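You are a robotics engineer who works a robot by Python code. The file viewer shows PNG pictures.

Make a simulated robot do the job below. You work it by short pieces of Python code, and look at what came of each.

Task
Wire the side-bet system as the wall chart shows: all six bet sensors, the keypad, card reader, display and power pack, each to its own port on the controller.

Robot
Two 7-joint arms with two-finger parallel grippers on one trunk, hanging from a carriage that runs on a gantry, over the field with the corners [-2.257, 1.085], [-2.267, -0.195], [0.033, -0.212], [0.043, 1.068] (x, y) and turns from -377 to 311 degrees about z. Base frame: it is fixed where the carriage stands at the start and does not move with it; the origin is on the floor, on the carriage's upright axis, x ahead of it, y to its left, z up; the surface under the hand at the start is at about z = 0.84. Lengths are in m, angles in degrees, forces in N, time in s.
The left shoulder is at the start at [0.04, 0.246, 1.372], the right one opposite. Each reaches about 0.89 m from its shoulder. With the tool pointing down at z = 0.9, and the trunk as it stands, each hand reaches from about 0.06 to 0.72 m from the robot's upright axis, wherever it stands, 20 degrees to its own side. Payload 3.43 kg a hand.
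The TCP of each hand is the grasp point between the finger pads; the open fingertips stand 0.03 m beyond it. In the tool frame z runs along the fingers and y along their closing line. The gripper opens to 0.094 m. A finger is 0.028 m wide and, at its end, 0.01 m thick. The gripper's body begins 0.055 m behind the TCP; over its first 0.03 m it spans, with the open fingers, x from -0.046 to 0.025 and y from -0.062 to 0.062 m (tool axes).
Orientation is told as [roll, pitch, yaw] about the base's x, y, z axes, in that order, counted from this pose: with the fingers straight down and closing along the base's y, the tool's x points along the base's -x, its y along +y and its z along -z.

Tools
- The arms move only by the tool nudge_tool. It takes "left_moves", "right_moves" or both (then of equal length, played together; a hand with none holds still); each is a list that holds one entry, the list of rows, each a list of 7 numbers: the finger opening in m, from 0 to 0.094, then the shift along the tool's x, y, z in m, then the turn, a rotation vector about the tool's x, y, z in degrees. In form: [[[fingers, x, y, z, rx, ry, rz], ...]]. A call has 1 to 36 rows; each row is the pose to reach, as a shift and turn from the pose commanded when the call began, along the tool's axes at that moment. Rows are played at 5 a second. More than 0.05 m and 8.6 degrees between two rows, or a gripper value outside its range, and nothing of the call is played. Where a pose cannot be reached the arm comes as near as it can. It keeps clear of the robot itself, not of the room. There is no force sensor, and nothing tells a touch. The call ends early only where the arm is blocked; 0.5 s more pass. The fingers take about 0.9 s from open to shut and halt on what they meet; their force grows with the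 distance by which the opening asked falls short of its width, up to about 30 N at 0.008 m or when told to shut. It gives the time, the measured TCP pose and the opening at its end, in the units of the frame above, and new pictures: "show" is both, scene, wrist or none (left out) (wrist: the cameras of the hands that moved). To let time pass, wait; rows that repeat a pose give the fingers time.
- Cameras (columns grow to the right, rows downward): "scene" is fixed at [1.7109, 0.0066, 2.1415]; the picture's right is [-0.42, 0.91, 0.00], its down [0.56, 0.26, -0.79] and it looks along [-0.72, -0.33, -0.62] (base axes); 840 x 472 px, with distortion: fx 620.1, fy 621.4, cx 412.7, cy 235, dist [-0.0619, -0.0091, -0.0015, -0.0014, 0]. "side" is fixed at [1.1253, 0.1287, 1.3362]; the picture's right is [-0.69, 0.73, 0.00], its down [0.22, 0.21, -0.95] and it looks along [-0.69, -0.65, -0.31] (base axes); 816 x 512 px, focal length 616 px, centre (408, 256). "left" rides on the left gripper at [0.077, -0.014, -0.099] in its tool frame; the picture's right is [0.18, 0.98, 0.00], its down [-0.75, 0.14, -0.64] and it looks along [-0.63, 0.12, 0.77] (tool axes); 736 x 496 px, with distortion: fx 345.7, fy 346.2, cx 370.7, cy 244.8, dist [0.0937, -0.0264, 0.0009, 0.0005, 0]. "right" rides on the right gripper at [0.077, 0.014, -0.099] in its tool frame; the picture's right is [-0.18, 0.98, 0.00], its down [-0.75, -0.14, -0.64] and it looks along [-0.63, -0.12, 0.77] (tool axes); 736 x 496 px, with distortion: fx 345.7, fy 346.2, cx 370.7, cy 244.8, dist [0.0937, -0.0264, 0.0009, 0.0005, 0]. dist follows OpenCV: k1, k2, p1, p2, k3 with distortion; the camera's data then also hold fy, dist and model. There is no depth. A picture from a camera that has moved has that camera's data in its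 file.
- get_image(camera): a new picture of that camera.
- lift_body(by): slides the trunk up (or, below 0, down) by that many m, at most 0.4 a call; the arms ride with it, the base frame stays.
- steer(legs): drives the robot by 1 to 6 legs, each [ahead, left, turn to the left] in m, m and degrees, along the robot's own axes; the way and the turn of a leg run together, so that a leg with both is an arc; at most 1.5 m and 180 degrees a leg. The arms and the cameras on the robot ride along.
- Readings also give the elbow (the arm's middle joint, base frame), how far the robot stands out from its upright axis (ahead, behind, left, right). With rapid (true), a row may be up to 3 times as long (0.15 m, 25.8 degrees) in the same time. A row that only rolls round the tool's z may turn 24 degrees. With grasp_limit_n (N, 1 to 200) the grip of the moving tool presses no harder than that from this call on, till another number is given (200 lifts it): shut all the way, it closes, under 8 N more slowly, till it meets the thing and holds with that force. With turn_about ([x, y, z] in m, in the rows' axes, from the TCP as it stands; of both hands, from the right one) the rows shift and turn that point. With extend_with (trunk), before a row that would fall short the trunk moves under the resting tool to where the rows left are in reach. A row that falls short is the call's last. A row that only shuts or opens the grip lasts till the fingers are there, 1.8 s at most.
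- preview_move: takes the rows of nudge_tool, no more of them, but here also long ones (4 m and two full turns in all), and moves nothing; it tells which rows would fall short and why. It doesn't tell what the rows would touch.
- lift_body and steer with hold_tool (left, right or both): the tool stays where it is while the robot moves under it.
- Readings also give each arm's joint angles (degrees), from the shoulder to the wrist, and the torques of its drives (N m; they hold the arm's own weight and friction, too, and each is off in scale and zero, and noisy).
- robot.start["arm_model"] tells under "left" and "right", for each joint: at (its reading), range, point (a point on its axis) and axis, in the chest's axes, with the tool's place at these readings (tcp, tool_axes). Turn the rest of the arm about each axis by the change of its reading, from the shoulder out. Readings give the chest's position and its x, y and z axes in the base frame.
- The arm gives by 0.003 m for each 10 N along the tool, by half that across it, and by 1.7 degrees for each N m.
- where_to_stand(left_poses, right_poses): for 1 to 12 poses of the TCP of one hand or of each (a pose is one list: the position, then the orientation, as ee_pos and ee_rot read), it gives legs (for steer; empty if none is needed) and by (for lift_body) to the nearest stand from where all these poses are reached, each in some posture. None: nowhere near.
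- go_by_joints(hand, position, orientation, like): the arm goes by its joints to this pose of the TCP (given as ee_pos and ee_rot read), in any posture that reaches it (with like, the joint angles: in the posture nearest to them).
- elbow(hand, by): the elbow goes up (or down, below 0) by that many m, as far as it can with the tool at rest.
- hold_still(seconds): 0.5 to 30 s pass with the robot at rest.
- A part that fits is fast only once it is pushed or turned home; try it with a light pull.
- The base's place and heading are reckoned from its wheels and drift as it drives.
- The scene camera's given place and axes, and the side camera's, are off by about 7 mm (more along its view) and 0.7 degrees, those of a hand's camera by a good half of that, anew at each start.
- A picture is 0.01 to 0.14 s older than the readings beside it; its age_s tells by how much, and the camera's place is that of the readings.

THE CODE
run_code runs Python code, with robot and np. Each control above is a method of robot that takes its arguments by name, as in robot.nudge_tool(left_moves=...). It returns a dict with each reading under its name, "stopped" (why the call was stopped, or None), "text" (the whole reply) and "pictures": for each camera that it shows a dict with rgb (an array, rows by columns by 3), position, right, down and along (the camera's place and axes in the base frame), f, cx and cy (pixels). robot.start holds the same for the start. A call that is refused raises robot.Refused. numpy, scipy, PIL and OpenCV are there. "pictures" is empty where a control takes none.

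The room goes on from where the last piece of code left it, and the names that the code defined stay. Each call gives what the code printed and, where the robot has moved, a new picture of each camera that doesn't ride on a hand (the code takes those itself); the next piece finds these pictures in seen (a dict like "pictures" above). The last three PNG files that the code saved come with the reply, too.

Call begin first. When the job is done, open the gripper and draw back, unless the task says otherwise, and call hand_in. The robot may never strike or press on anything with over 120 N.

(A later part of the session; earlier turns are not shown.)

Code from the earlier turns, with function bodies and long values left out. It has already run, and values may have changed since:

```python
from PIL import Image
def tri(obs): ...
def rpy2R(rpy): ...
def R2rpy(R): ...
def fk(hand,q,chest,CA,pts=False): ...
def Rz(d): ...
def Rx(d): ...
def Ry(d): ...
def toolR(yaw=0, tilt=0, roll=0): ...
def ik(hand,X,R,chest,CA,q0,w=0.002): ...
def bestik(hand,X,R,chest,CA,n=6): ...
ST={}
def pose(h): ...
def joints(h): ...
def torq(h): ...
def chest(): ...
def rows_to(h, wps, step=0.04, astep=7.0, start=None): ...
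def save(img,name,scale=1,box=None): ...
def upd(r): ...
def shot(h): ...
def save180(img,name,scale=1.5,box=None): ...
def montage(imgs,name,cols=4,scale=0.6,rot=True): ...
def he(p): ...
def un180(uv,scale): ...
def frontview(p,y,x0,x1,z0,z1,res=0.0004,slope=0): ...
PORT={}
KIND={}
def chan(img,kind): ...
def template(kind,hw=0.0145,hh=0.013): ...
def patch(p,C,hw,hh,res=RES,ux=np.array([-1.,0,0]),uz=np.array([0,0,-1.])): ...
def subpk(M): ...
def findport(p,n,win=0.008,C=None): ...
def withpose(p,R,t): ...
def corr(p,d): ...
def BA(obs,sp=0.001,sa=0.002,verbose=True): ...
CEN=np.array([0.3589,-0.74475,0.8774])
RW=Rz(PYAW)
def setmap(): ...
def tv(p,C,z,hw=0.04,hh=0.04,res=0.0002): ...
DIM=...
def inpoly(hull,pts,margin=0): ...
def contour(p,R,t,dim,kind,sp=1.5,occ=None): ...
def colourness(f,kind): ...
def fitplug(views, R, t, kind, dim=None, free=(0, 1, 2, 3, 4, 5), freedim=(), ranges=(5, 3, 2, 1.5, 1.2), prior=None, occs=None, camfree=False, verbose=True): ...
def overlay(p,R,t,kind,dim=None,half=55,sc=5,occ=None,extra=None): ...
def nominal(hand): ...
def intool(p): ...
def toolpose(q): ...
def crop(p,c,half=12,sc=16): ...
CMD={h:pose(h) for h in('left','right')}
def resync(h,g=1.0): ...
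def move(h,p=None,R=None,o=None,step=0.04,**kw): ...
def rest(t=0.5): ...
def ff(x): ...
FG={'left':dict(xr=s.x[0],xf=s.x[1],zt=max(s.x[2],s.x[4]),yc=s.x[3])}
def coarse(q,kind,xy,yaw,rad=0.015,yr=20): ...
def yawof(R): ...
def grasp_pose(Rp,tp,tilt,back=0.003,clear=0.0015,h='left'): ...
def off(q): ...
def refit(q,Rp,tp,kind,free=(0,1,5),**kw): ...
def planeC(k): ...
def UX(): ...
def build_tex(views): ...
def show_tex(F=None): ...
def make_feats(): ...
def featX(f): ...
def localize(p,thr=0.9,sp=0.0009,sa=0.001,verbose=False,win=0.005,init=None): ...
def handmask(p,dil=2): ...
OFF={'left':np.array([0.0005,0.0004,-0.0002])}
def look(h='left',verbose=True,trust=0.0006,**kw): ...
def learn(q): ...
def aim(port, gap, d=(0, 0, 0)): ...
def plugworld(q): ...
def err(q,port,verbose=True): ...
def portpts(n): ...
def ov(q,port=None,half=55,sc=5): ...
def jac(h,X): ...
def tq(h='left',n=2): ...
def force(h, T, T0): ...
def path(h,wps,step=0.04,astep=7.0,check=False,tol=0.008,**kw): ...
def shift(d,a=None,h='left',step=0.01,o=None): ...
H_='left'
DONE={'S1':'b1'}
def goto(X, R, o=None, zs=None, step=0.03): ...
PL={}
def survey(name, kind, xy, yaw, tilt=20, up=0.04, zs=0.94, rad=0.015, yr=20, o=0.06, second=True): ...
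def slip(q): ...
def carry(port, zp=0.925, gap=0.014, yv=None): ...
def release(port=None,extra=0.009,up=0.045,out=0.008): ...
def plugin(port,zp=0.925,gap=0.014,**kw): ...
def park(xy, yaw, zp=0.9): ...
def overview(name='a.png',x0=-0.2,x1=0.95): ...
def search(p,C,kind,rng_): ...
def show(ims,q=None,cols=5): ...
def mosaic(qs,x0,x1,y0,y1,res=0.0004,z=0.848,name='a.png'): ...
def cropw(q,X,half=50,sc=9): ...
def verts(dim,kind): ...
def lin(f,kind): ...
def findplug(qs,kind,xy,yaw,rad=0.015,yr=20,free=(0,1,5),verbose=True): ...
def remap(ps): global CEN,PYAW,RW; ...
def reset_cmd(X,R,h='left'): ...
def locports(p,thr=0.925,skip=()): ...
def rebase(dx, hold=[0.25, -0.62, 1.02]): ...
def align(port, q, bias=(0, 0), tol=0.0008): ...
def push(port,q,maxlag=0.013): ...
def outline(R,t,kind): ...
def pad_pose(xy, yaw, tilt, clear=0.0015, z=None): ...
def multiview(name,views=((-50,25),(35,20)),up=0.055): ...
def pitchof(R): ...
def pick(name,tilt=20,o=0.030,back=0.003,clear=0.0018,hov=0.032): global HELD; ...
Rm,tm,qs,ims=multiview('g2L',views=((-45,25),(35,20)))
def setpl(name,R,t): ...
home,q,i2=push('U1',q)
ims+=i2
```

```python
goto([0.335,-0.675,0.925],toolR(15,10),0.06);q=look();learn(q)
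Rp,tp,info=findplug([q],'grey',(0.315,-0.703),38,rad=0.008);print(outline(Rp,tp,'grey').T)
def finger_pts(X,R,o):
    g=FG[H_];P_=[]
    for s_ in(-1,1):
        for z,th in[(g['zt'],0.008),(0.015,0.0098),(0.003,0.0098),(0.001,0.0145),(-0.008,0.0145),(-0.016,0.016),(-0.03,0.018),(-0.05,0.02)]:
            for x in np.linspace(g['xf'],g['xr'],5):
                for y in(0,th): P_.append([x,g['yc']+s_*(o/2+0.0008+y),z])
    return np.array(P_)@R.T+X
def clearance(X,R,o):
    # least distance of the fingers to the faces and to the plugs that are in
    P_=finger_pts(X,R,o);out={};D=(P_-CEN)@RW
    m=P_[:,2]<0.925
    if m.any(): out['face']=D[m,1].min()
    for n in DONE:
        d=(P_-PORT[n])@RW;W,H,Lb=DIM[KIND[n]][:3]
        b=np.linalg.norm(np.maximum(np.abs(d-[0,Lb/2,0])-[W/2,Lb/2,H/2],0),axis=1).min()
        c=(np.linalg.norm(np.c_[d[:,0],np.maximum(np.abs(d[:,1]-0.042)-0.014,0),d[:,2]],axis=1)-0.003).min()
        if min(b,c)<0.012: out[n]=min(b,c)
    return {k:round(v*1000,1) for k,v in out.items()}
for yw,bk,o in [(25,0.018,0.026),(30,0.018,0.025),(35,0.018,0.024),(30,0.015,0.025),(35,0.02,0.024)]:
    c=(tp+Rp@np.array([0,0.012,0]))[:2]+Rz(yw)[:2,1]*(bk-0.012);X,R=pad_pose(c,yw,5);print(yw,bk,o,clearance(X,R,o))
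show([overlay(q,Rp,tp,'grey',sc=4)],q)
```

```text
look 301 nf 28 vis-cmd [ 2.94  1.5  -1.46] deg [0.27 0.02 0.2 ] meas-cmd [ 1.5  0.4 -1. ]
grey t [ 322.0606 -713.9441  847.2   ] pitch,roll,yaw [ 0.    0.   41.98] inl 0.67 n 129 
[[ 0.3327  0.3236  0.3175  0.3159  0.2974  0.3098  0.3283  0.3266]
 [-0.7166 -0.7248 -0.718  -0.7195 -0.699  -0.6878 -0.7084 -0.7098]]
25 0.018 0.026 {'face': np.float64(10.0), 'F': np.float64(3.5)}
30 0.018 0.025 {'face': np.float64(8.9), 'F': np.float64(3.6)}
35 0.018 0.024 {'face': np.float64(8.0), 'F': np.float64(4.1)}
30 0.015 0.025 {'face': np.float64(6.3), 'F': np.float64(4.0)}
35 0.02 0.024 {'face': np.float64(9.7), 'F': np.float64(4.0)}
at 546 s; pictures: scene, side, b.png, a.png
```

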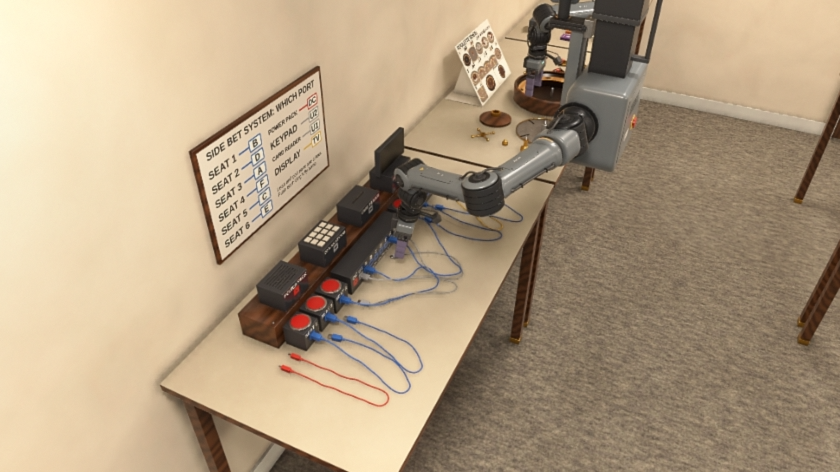

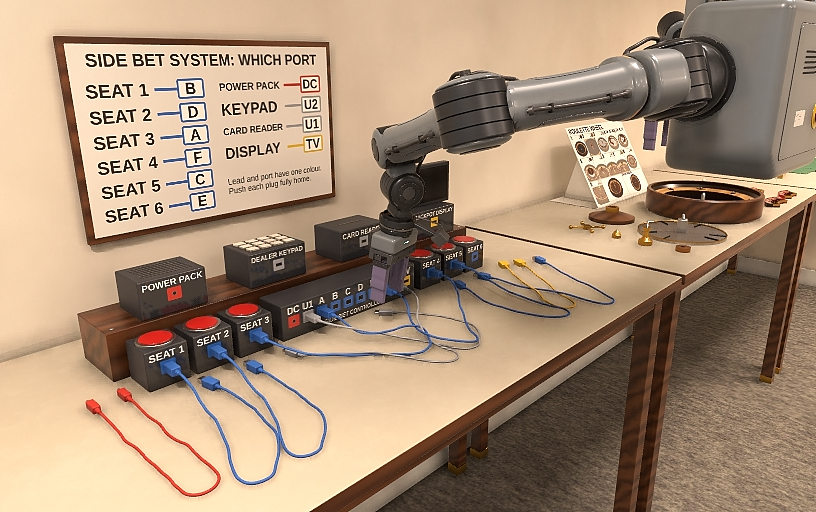

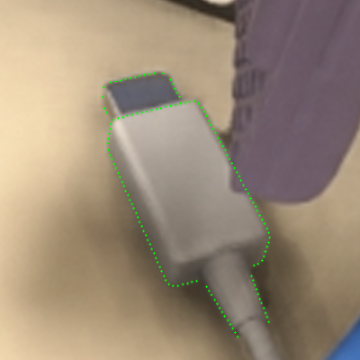

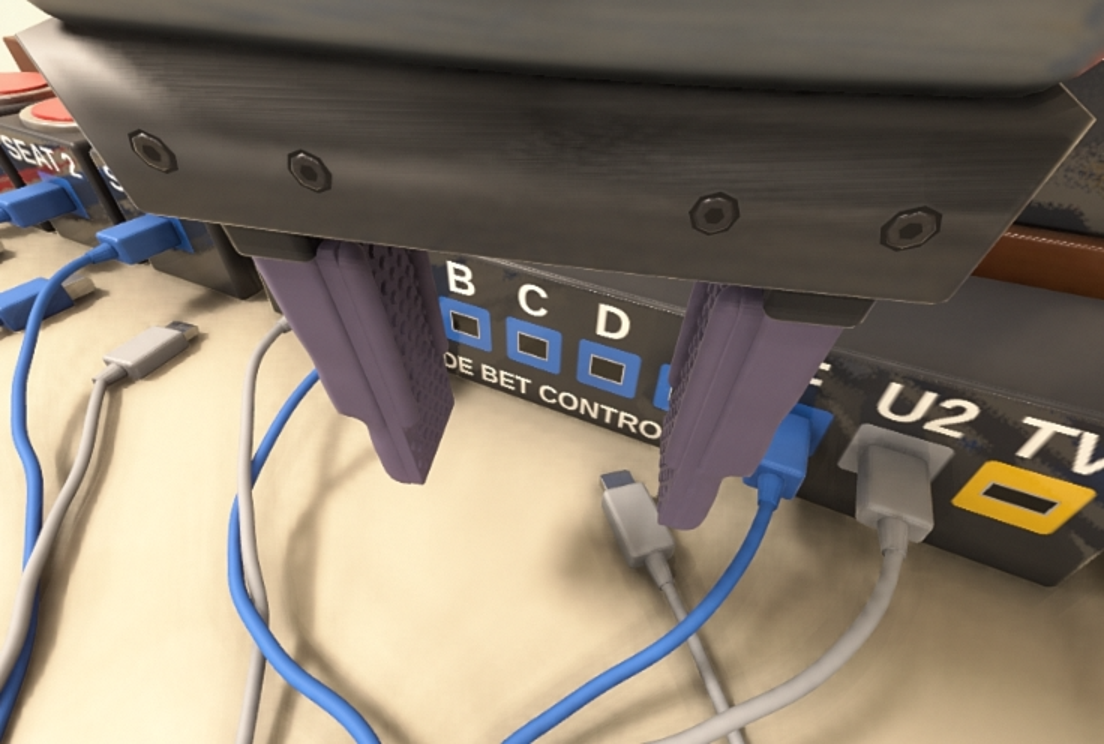

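```python
goto([0.255,-0.635,0.915],toolR(20,8),0.05);q=look();learn(q)
mosaic([q],0.15,0.35,-0.745,-0.56,0.0002,z=0.8445,name='c.png');save180(q,'a.png')
```

```text
look 302 nf 7 vis-cmd [ 1.7   1.96 -2.87] deg [ 0.15  0.21 -0.04] meas-cmd [ 1.2  0.5 -2.5]
at 547 s; pictures: scene, side, c.png, a.png
```

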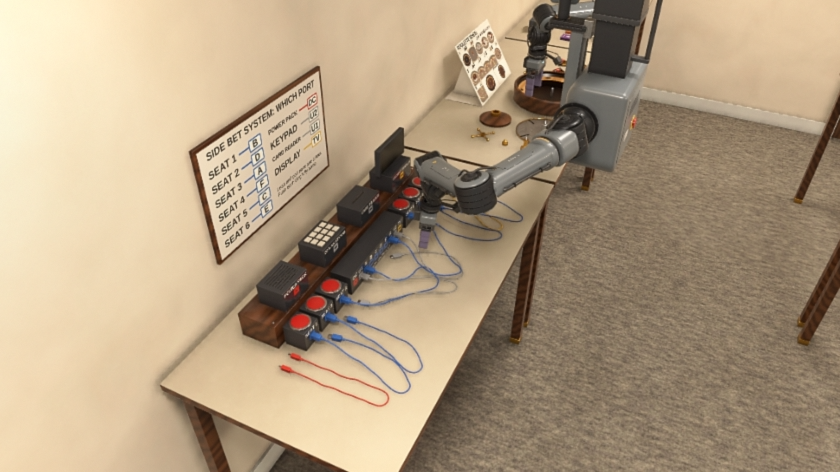

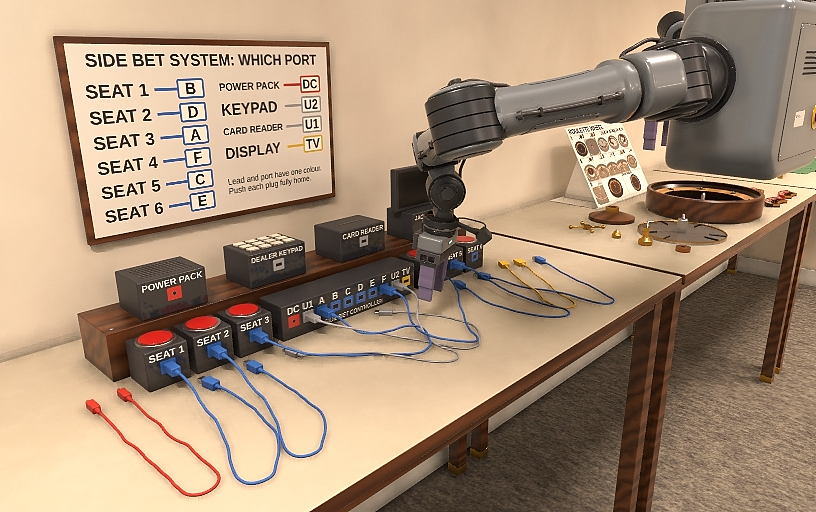

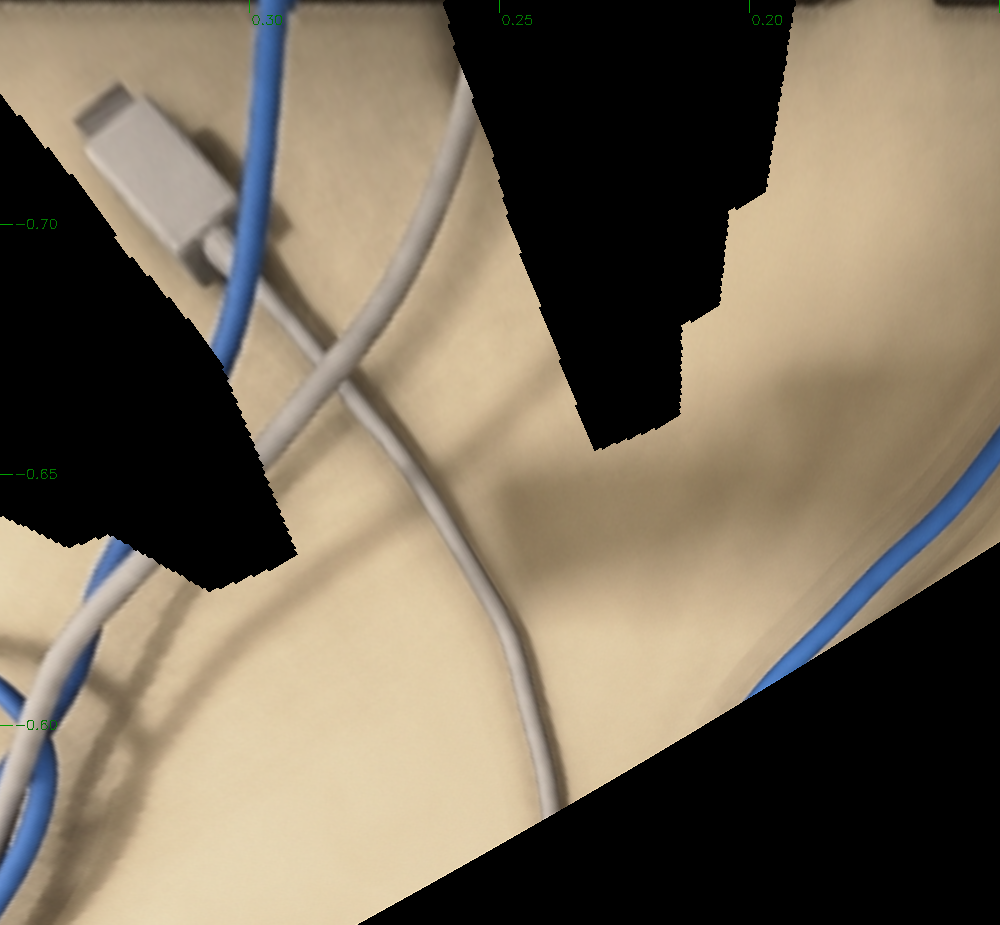

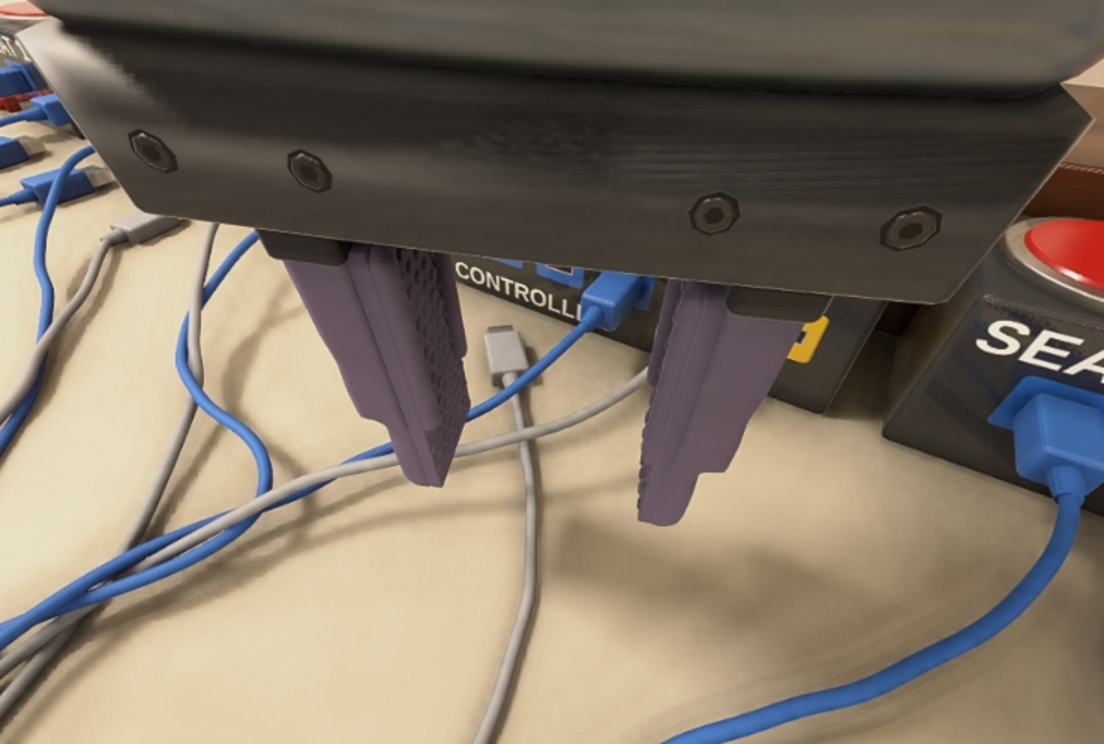

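```python
X,R=pad_pose((0.2428,-0.599),14,3,clear=0.0008)
path(H_,[(X-OFF[H_]+[0,0,0.04],R,0.016,0.02),(X-OFF[H_]+[0,0,0.04],R,0.016),(X-OFF[H_]+[0,0,0.014],R,0.016,0.01)]);rest();q=look();learn(q)
move(H_,X-OFF[H_],R,step=0.006);rest();q1=look()
move(H_,o=0.0);rest();q2=look();print(ST['left_opening'])
if ST['left_opening']>0.001:
    X,R=pad_pose((0.226,-0.604),-3,3,clear=0.004)
    move(H_,X-OFF[H_],R,step=0.006);rest();q3=look()
    X,R=pad_pose((0.255,-0.567),-22,3,clear=0.004)
    move(H_,X-OFF[H_],R,step=0.008);rest();q4=look()
    montage([x['rgb'][:330,100:620] for x in (q1,q2,q3,q4)],'a.png',2,1.6)
```

```text
look 303 nf 0 vis-cmd [ 1.8   1.15 -2.41] deg [-0.05 -0.12 -0.21] meas-cmd [ 1.5  0.3 -0.9]
look 304 nf 0 vis-cmd [-0.36 -0.64 -0.06] deg [-0.05 -0.17 -0.17] meas-cmd [ 0.6  1.  -0.4]
look 305 nf 0 vis-cmd [-0.33 -0.65  0.06] deg [-0.06 -0.18 -0.17] meas-cmd [ 0.6  0.9 -0.3]
0.0032
look 306 nf 0 vis-cmd [ 2.03  1.2  -1.96] deg [-0.13 -0.17  0.22] meas-cmd [ 2.1 -0.4 -0. ]
look 307 nf 0 vis-cmd [ 1.45  0.97 -2.44] deg [ 0.04 -0.    0.06] meas-cmd [ 2.  -1.3 -2.1]
at 556 s; pictures: scene, side, a.png
```

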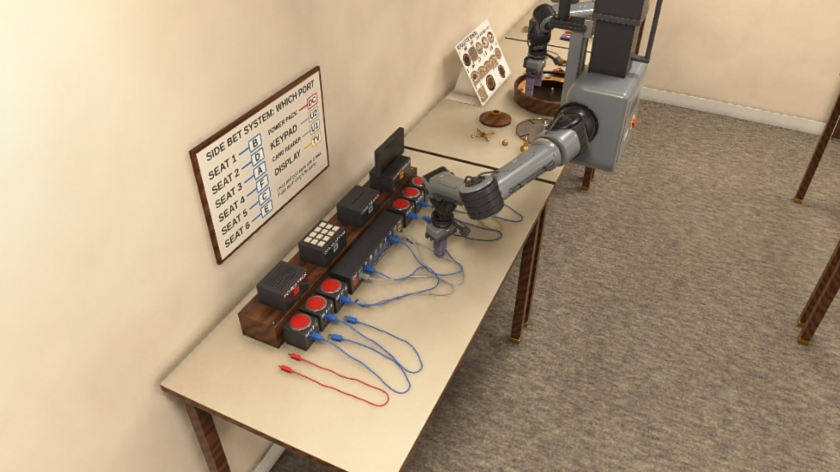

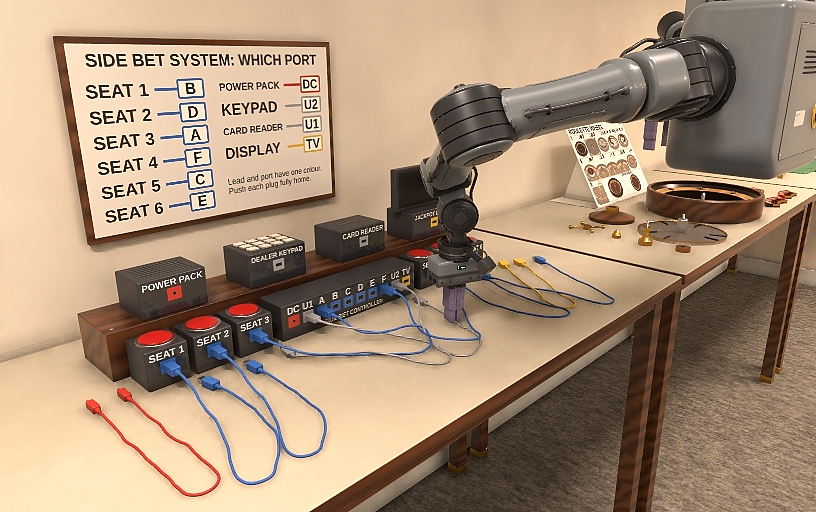

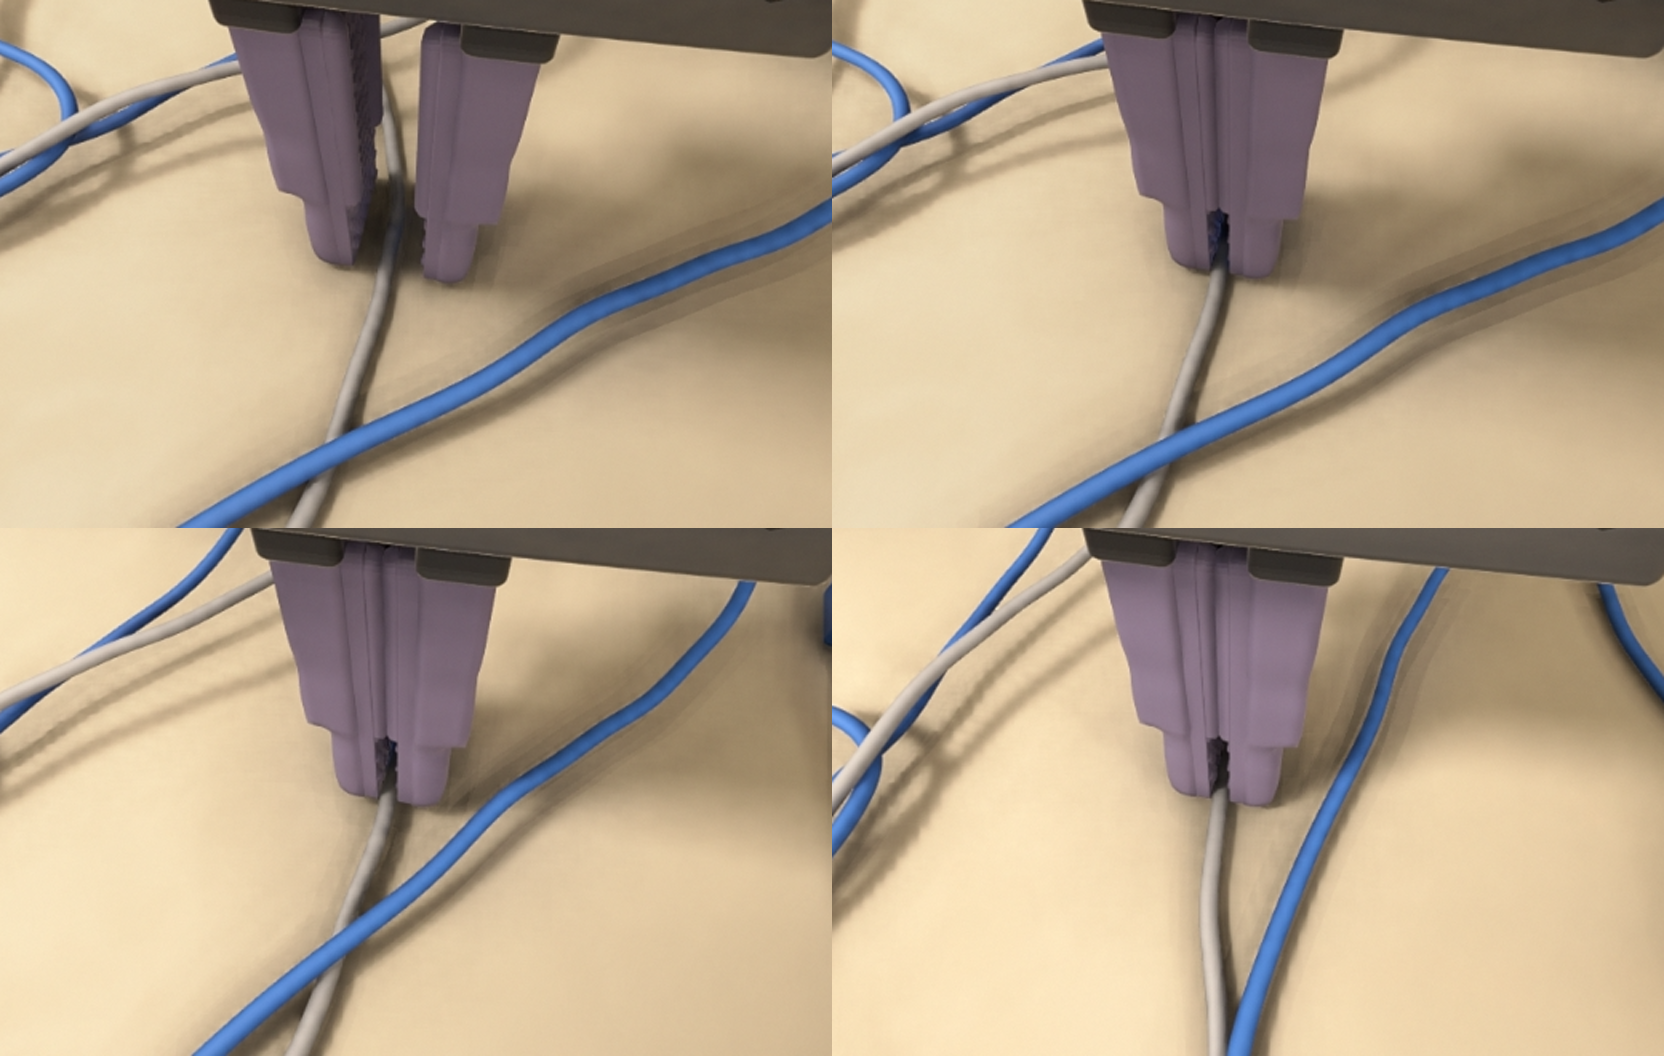

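```python
import inspect
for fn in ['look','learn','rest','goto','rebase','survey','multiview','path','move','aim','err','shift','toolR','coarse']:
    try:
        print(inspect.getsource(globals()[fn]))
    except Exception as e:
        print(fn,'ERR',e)
q=look();save180(q,'a.png',1.6)
```

```text
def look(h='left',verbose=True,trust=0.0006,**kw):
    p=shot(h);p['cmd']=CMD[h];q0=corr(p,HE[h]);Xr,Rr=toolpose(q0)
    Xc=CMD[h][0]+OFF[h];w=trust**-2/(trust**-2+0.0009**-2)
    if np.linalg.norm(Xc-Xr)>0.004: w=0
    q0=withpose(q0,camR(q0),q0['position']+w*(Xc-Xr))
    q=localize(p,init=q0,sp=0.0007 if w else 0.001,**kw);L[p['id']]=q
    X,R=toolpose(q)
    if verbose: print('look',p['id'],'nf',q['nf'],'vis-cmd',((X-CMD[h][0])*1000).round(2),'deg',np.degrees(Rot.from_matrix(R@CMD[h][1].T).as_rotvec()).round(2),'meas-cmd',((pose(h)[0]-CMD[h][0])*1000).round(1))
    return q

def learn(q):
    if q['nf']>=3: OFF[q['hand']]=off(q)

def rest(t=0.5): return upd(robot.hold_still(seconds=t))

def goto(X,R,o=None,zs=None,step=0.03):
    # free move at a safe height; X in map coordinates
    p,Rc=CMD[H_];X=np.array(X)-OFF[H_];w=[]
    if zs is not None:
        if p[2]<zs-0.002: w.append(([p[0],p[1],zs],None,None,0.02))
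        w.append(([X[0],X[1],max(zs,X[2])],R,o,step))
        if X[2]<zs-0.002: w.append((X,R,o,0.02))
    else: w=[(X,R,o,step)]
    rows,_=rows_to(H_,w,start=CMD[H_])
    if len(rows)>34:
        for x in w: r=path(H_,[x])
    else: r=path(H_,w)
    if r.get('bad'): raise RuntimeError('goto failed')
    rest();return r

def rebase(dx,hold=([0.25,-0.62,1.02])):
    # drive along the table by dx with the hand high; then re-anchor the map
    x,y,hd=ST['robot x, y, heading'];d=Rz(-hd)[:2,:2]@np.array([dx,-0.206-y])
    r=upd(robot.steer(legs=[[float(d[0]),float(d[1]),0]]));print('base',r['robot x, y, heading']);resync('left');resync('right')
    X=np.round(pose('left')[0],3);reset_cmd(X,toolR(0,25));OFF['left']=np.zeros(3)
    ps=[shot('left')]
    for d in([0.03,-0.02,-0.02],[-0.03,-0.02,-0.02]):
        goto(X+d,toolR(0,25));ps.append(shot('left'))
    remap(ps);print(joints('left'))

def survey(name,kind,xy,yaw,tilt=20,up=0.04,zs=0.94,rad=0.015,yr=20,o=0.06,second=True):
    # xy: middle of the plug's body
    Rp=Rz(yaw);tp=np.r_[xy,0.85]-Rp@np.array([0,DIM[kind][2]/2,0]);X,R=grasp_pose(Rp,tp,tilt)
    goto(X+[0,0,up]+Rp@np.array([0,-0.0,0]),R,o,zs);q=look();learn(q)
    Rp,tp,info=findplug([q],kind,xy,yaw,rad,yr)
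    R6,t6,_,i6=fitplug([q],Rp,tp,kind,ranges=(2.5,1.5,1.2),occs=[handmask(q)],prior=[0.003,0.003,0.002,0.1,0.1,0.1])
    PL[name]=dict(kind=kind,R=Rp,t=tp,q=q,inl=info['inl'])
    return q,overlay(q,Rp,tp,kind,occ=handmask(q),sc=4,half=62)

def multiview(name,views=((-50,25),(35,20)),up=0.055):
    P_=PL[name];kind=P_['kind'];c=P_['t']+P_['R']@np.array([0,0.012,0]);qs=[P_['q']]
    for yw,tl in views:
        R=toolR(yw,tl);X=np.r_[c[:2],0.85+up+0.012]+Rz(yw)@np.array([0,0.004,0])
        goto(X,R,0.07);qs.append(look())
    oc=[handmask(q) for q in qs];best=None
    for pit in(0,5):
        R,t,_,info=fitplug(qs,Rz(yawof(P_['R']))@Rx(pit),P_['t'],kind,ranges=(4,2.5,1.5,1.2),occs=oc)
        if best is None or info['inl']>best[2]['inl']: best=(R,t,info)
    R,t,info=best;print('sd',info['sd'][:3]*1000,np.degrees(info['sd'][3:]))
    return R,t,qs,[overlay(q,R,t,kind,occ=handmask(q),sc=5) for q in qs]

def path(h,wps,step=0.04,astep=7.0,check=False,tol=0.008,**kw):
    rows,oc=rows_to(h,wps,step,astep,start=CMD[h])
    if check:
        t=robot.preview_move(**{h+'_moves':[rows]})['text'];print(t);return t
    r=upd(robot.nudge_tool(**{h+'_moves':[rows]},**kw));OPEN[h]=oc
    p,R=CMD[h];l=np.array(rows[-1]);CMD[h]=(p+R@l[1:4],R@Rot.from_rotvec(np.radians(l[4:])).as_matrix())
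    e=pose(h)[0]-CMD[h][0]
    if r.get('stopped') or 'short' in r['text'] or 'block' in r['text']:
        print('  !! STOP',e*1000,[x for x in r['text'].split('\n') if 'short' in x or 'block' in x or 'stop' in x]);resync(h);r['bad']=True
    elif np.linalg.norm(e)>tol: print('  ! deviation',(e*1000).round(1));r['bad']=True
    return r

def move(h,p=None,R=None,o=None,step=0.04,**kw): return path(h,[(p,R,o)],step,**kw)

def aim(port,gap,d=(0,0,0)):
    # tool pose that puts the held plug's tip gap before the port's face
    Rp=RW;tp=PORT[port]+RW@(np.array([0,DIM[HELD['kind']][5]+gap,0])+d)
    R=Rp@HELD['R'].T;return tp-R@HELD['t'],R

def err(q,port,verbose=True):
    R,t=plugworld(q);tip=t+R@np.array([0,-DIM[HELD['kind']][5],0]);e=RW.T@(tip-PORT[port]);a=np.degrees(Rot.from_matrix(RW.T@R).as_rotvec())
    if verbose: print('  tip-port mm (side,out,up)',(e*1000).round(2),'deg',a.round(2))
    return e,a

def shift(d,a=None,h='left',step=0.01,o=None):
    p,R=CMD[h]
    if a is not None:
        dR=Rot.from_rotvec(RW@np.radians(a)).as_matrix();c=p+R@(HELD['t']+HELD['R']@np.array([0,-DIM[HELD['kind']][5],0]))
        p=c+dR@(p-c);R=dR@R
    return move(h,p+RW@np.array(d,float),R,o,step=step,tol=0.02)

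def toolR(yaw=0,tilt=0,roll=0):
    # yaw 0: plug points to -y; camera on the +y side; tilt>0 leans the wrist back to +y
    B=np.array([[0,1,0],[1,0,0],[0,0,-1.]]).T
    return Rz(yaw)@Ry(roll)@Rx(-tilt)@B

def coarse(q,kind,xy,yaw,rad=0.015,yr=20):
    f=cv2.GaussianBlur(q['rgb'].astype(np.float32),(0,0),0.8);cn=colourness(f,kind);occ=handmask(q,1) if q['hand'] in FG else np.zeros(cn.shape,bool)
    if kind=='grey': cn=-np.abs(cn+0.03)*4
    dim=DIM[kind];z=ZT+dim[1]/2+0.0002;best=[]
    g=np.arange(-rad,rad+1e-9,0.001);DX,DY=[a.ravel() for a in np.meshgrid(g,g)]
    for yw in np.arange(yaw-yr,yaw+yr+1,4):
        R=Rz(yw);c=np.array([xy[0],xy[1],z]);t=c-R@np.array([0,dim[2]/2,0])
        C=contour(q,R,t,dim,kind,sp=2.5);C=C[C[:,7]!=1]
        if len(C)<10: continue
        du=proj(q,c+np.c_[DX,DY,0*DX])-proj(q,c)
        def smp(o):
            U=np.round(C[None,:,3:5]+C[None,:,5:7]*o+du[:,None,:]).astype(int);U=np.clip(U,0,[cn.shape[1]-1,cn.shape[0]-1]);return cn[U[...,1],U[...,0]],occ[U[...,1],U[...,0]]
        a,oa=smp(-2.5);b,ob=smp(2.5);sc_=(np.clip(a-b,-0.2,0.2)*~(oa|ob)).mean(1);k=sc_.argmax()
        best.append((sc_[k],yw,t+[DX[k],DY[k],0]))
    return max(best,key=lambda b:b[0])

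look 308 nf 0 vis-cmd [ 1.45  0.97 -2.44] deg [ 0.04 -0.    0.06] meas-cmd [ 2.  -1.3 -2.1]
at 556 s; pictures: a.png
```

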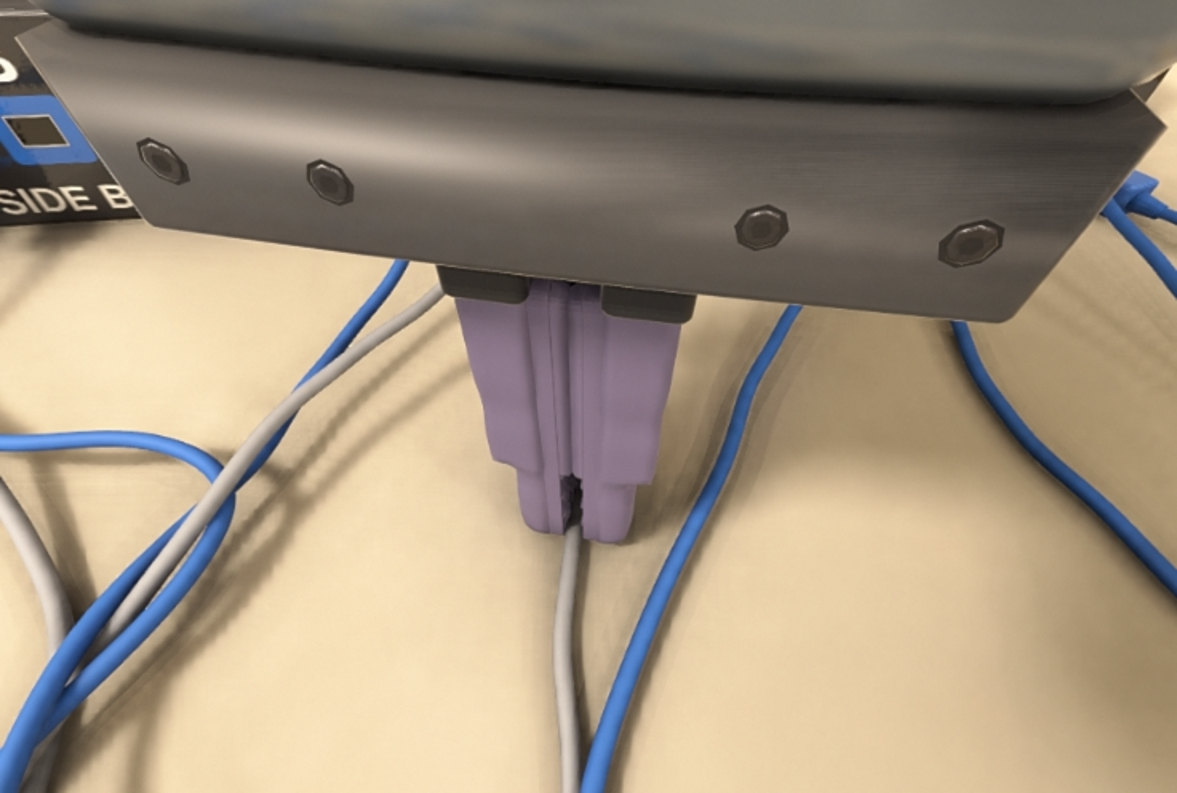

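```python
a=robot.get_image(camera='side')['pictures']['side'];b=robot.get_image(camera='scene')['pictures']['scene']
for p,n in((a,'a.png'),(b,'b.png')):
    P_=np.array([[0.25,-0.65,0.85]]);d=P_[0]-np.array(p['position']);u=p['cx']+p['f']*d@np.array(p['right'])/(d@np.array(p['along']));v=p['cy']+p['f']*d@np.array(p['down'])/(d@np.array(p['along']))
    im=Image.fromarray(p['rgb']).crop((int(u-130),int(v-90),int(u+130),int(v+90))).resize((1300,900),Image.BICUBIC);im.save(n)
```

```text
at 556 s; pictures: a.png, b.png
```

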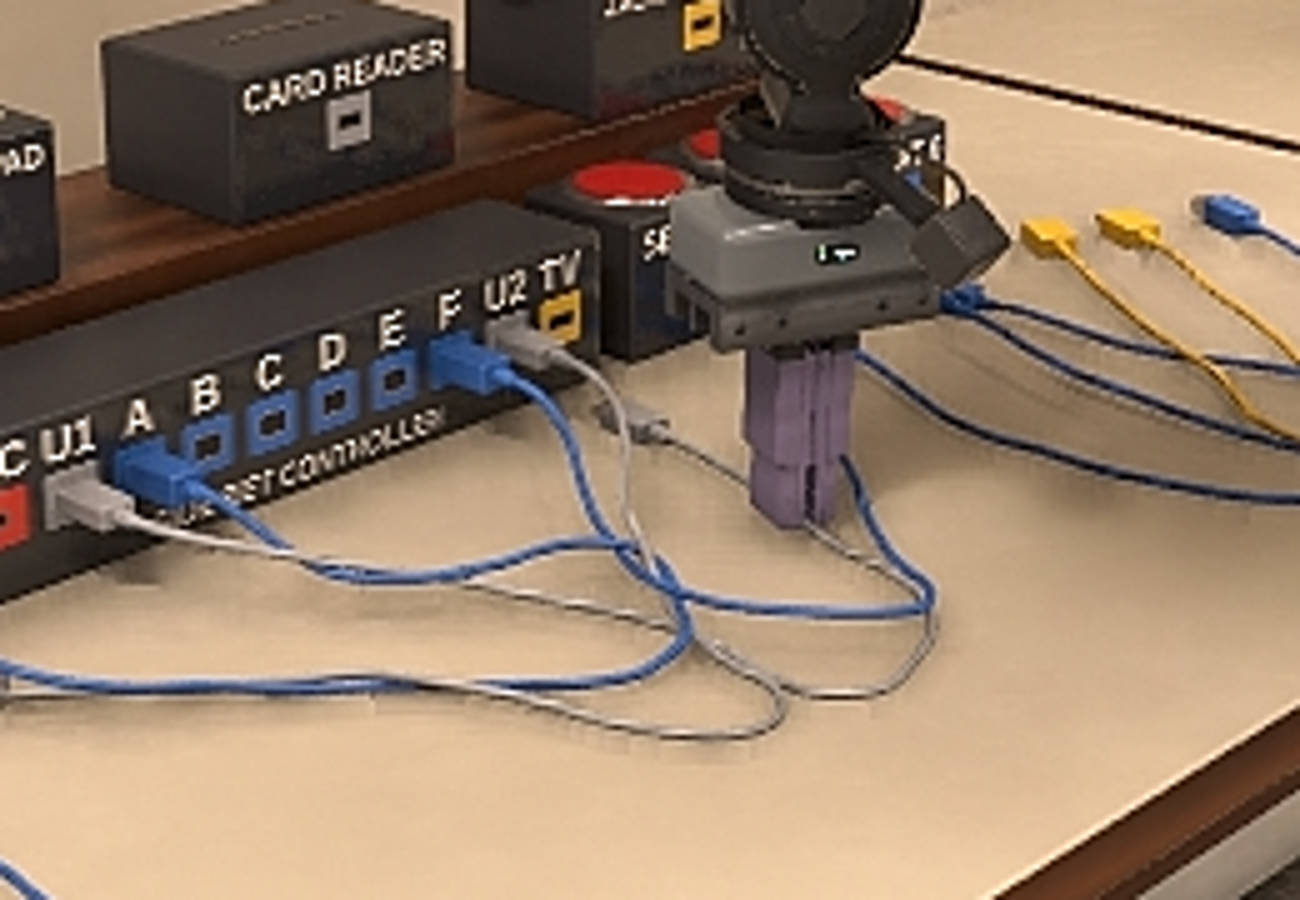

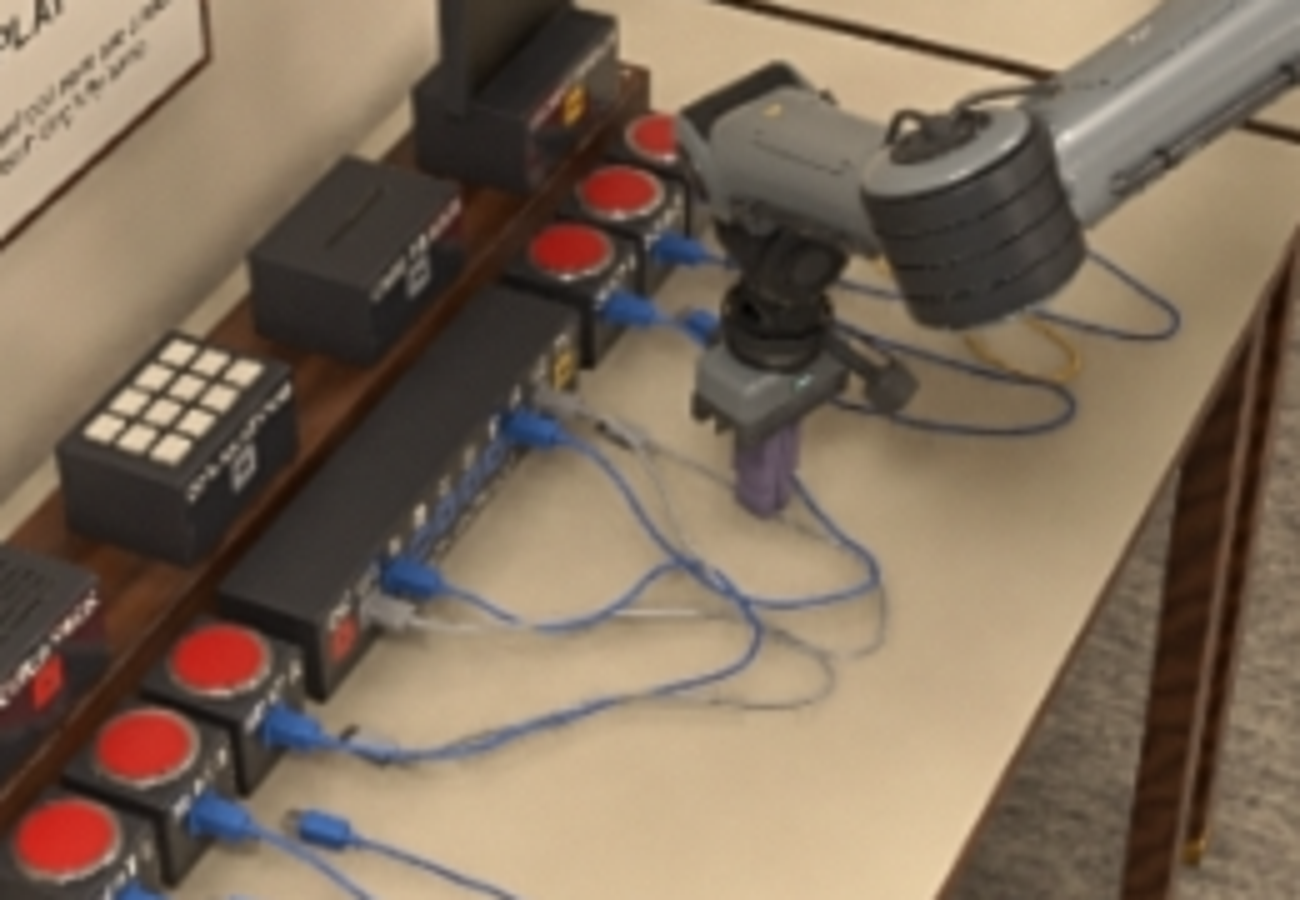

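```python
X,R=pad_pose((0.268,-0.550),-25,3,clear=0.004)
r=move(H_,X-OFF[H_],R,step=0.012)
X,R=pad_pose((0.268,-0.550),-25,3,clear=0.002)
r=move(H_,X-OFF[H_],R,step=0.012);move(H_,o=0.014);rest()
r=move(H_,CMD[H_][0]+[0,0,0.06],step=0.015)
goto([0.225,-0.655,0.925],toolR(-15,20),0.06)
q=look();learn(q);save180(q,'a.png',1.6)
mosaic([q],0.10,0.36,-0.76,-0.50,name='b.png')
```

```text
look 309 nf 32 vis-cmd [-1.65 -3.27 -2.47] deg [0.11 0.08 0.05] meas-cmd [-1.3 -2.7 -1.7]
at 562 s; pictures: scene, side, a.png, b.png
```

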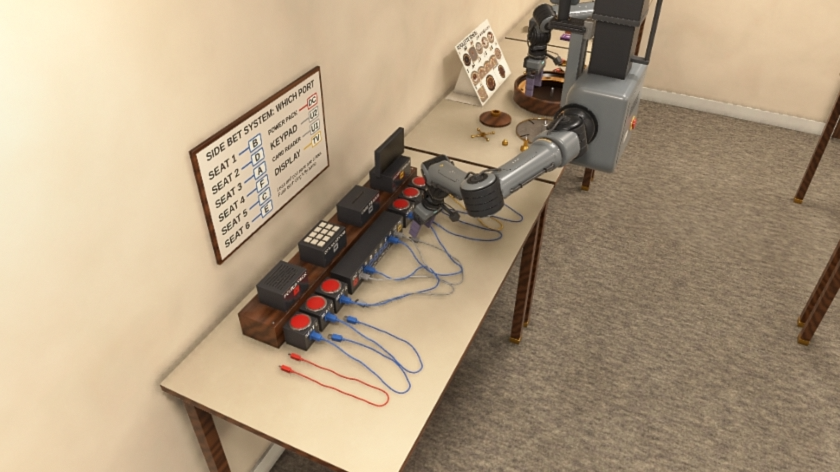

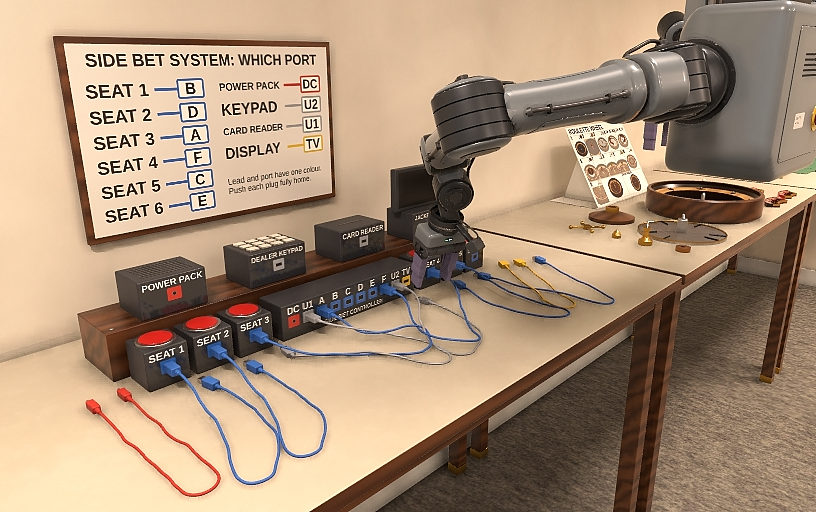

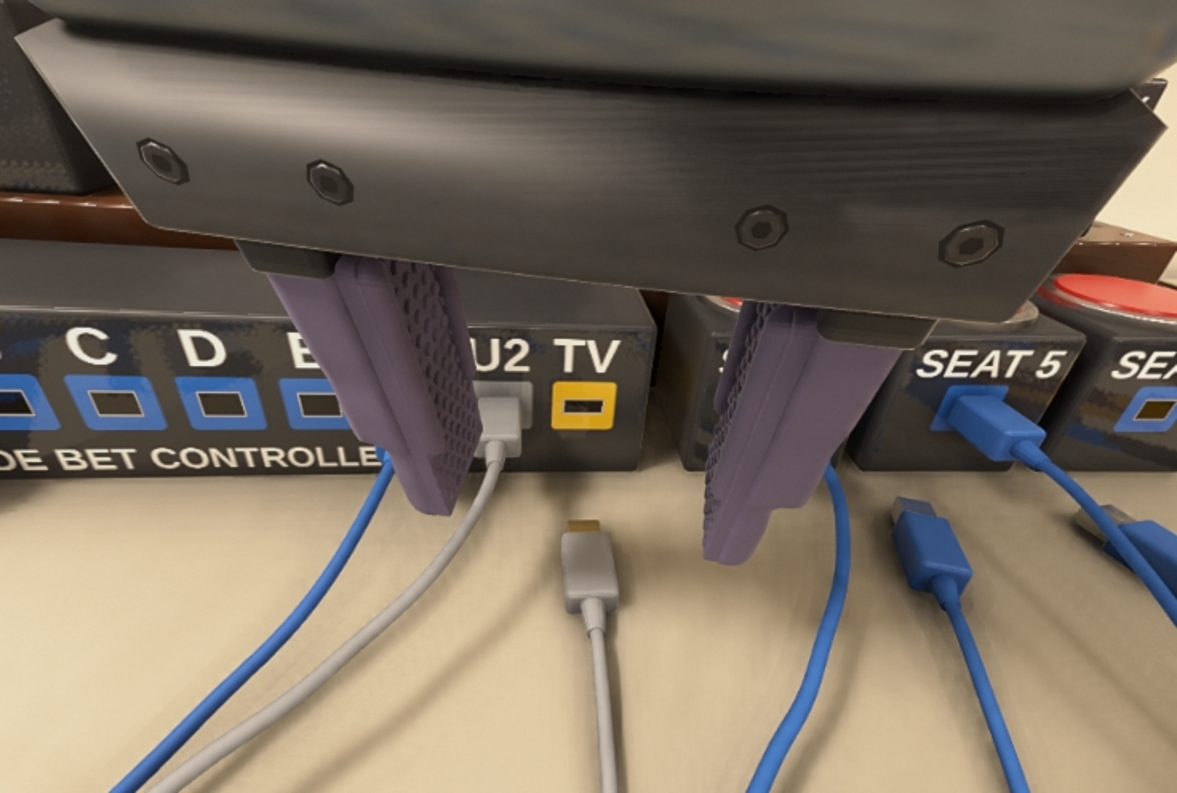

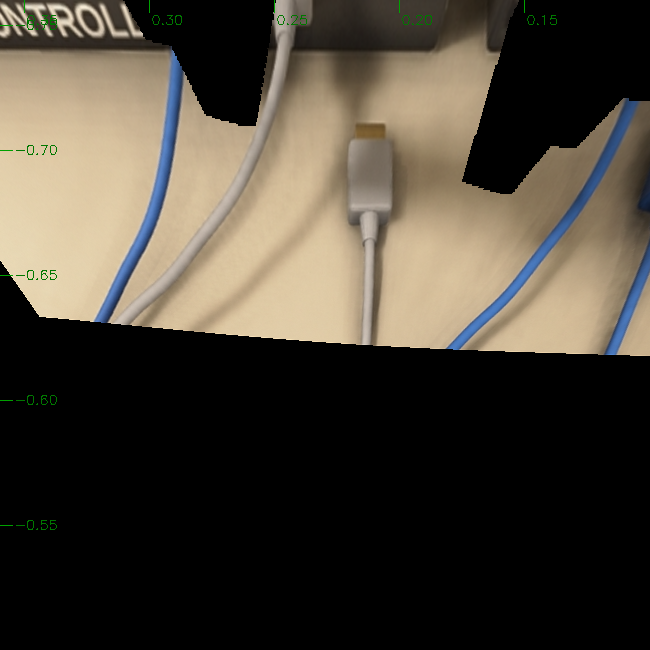

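```python
q,im=survey('g2R','grey',(0.2115,-0.687),0,tilt=20,zs=0.925)
R,t,qs,ims=multiview('g2R',views=((-50,25),(30,20)),up=0.06)
setpl('g2R',R,t);print(t,yawof(R),pitchof(R))
X,Rg=grasp_pose(PL['g2R']['R'],t,15,clear=0.0015)
for dz in (0,0.01,0.02,0.032): print(dz,clearance(X+[0,0,dz],Rg,0.024))
show([im]+ims,qs[1])
```

```text
look 310 nf 29 vis-cmd [ 1.25  0.14 -1.77] deg [ 0.25  0.19 -0.18] meas-cmd [ 1.  -0.5 -1.6]
grey t [ 212.3129 -701.6666  847.2   ] pitch,roll,yaw [0.   0.   0.01] inl 0.63 n 147 
grey t [ 212.2522 -699.4474  849.3347] pitch,roll,yaw [ 2.24 -0.68  0.26] inl 0.77 n 144 
look 311 nf 14 vis-cmd [-1.53 -0.57 -0.67] deg [-0.1   0.28  0.27] meas-cmd [ 0.2 -0.4 -0.4]
look 312 nf 13 vis-cmd [ 2.41  1.03 -0.6 ] deg [-0.28  0.16  0.12] meas-cmd [ 0.4 -0.4 -0.9]
grey t [ 212.2924 -701.2313  847.4764] pitch,roll,yaw [ 0.83  0.47 -0.02] inl 0.71 n 487 
grey t [ 212.2919 -701.2303  847.4759] pitch,roll,yaw [ 0.82  0.45 -0.02] inl 0.71 n 487 
sd [0.0246 0.0354 0.0429] [0.1051 0.3828 0.0635]
[ 0.2123 -0.7012  0.8475] -0.021936247127515324 0.8169988538851792
0 {'face': np.float64(46.0), 'U2': np.float64(1.7)}
0.01 {'face': np.float64(46.0), 'U2': np.float64(5.2)}
0.02 {'face': np.float64(46.0), 'U2': np.float64(6.3)}
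0.032 {'face': np.float64(46.0), 'U2': np.float64(8.4)}
at 570 s; pictures: scene, side, b.png, a.png
```

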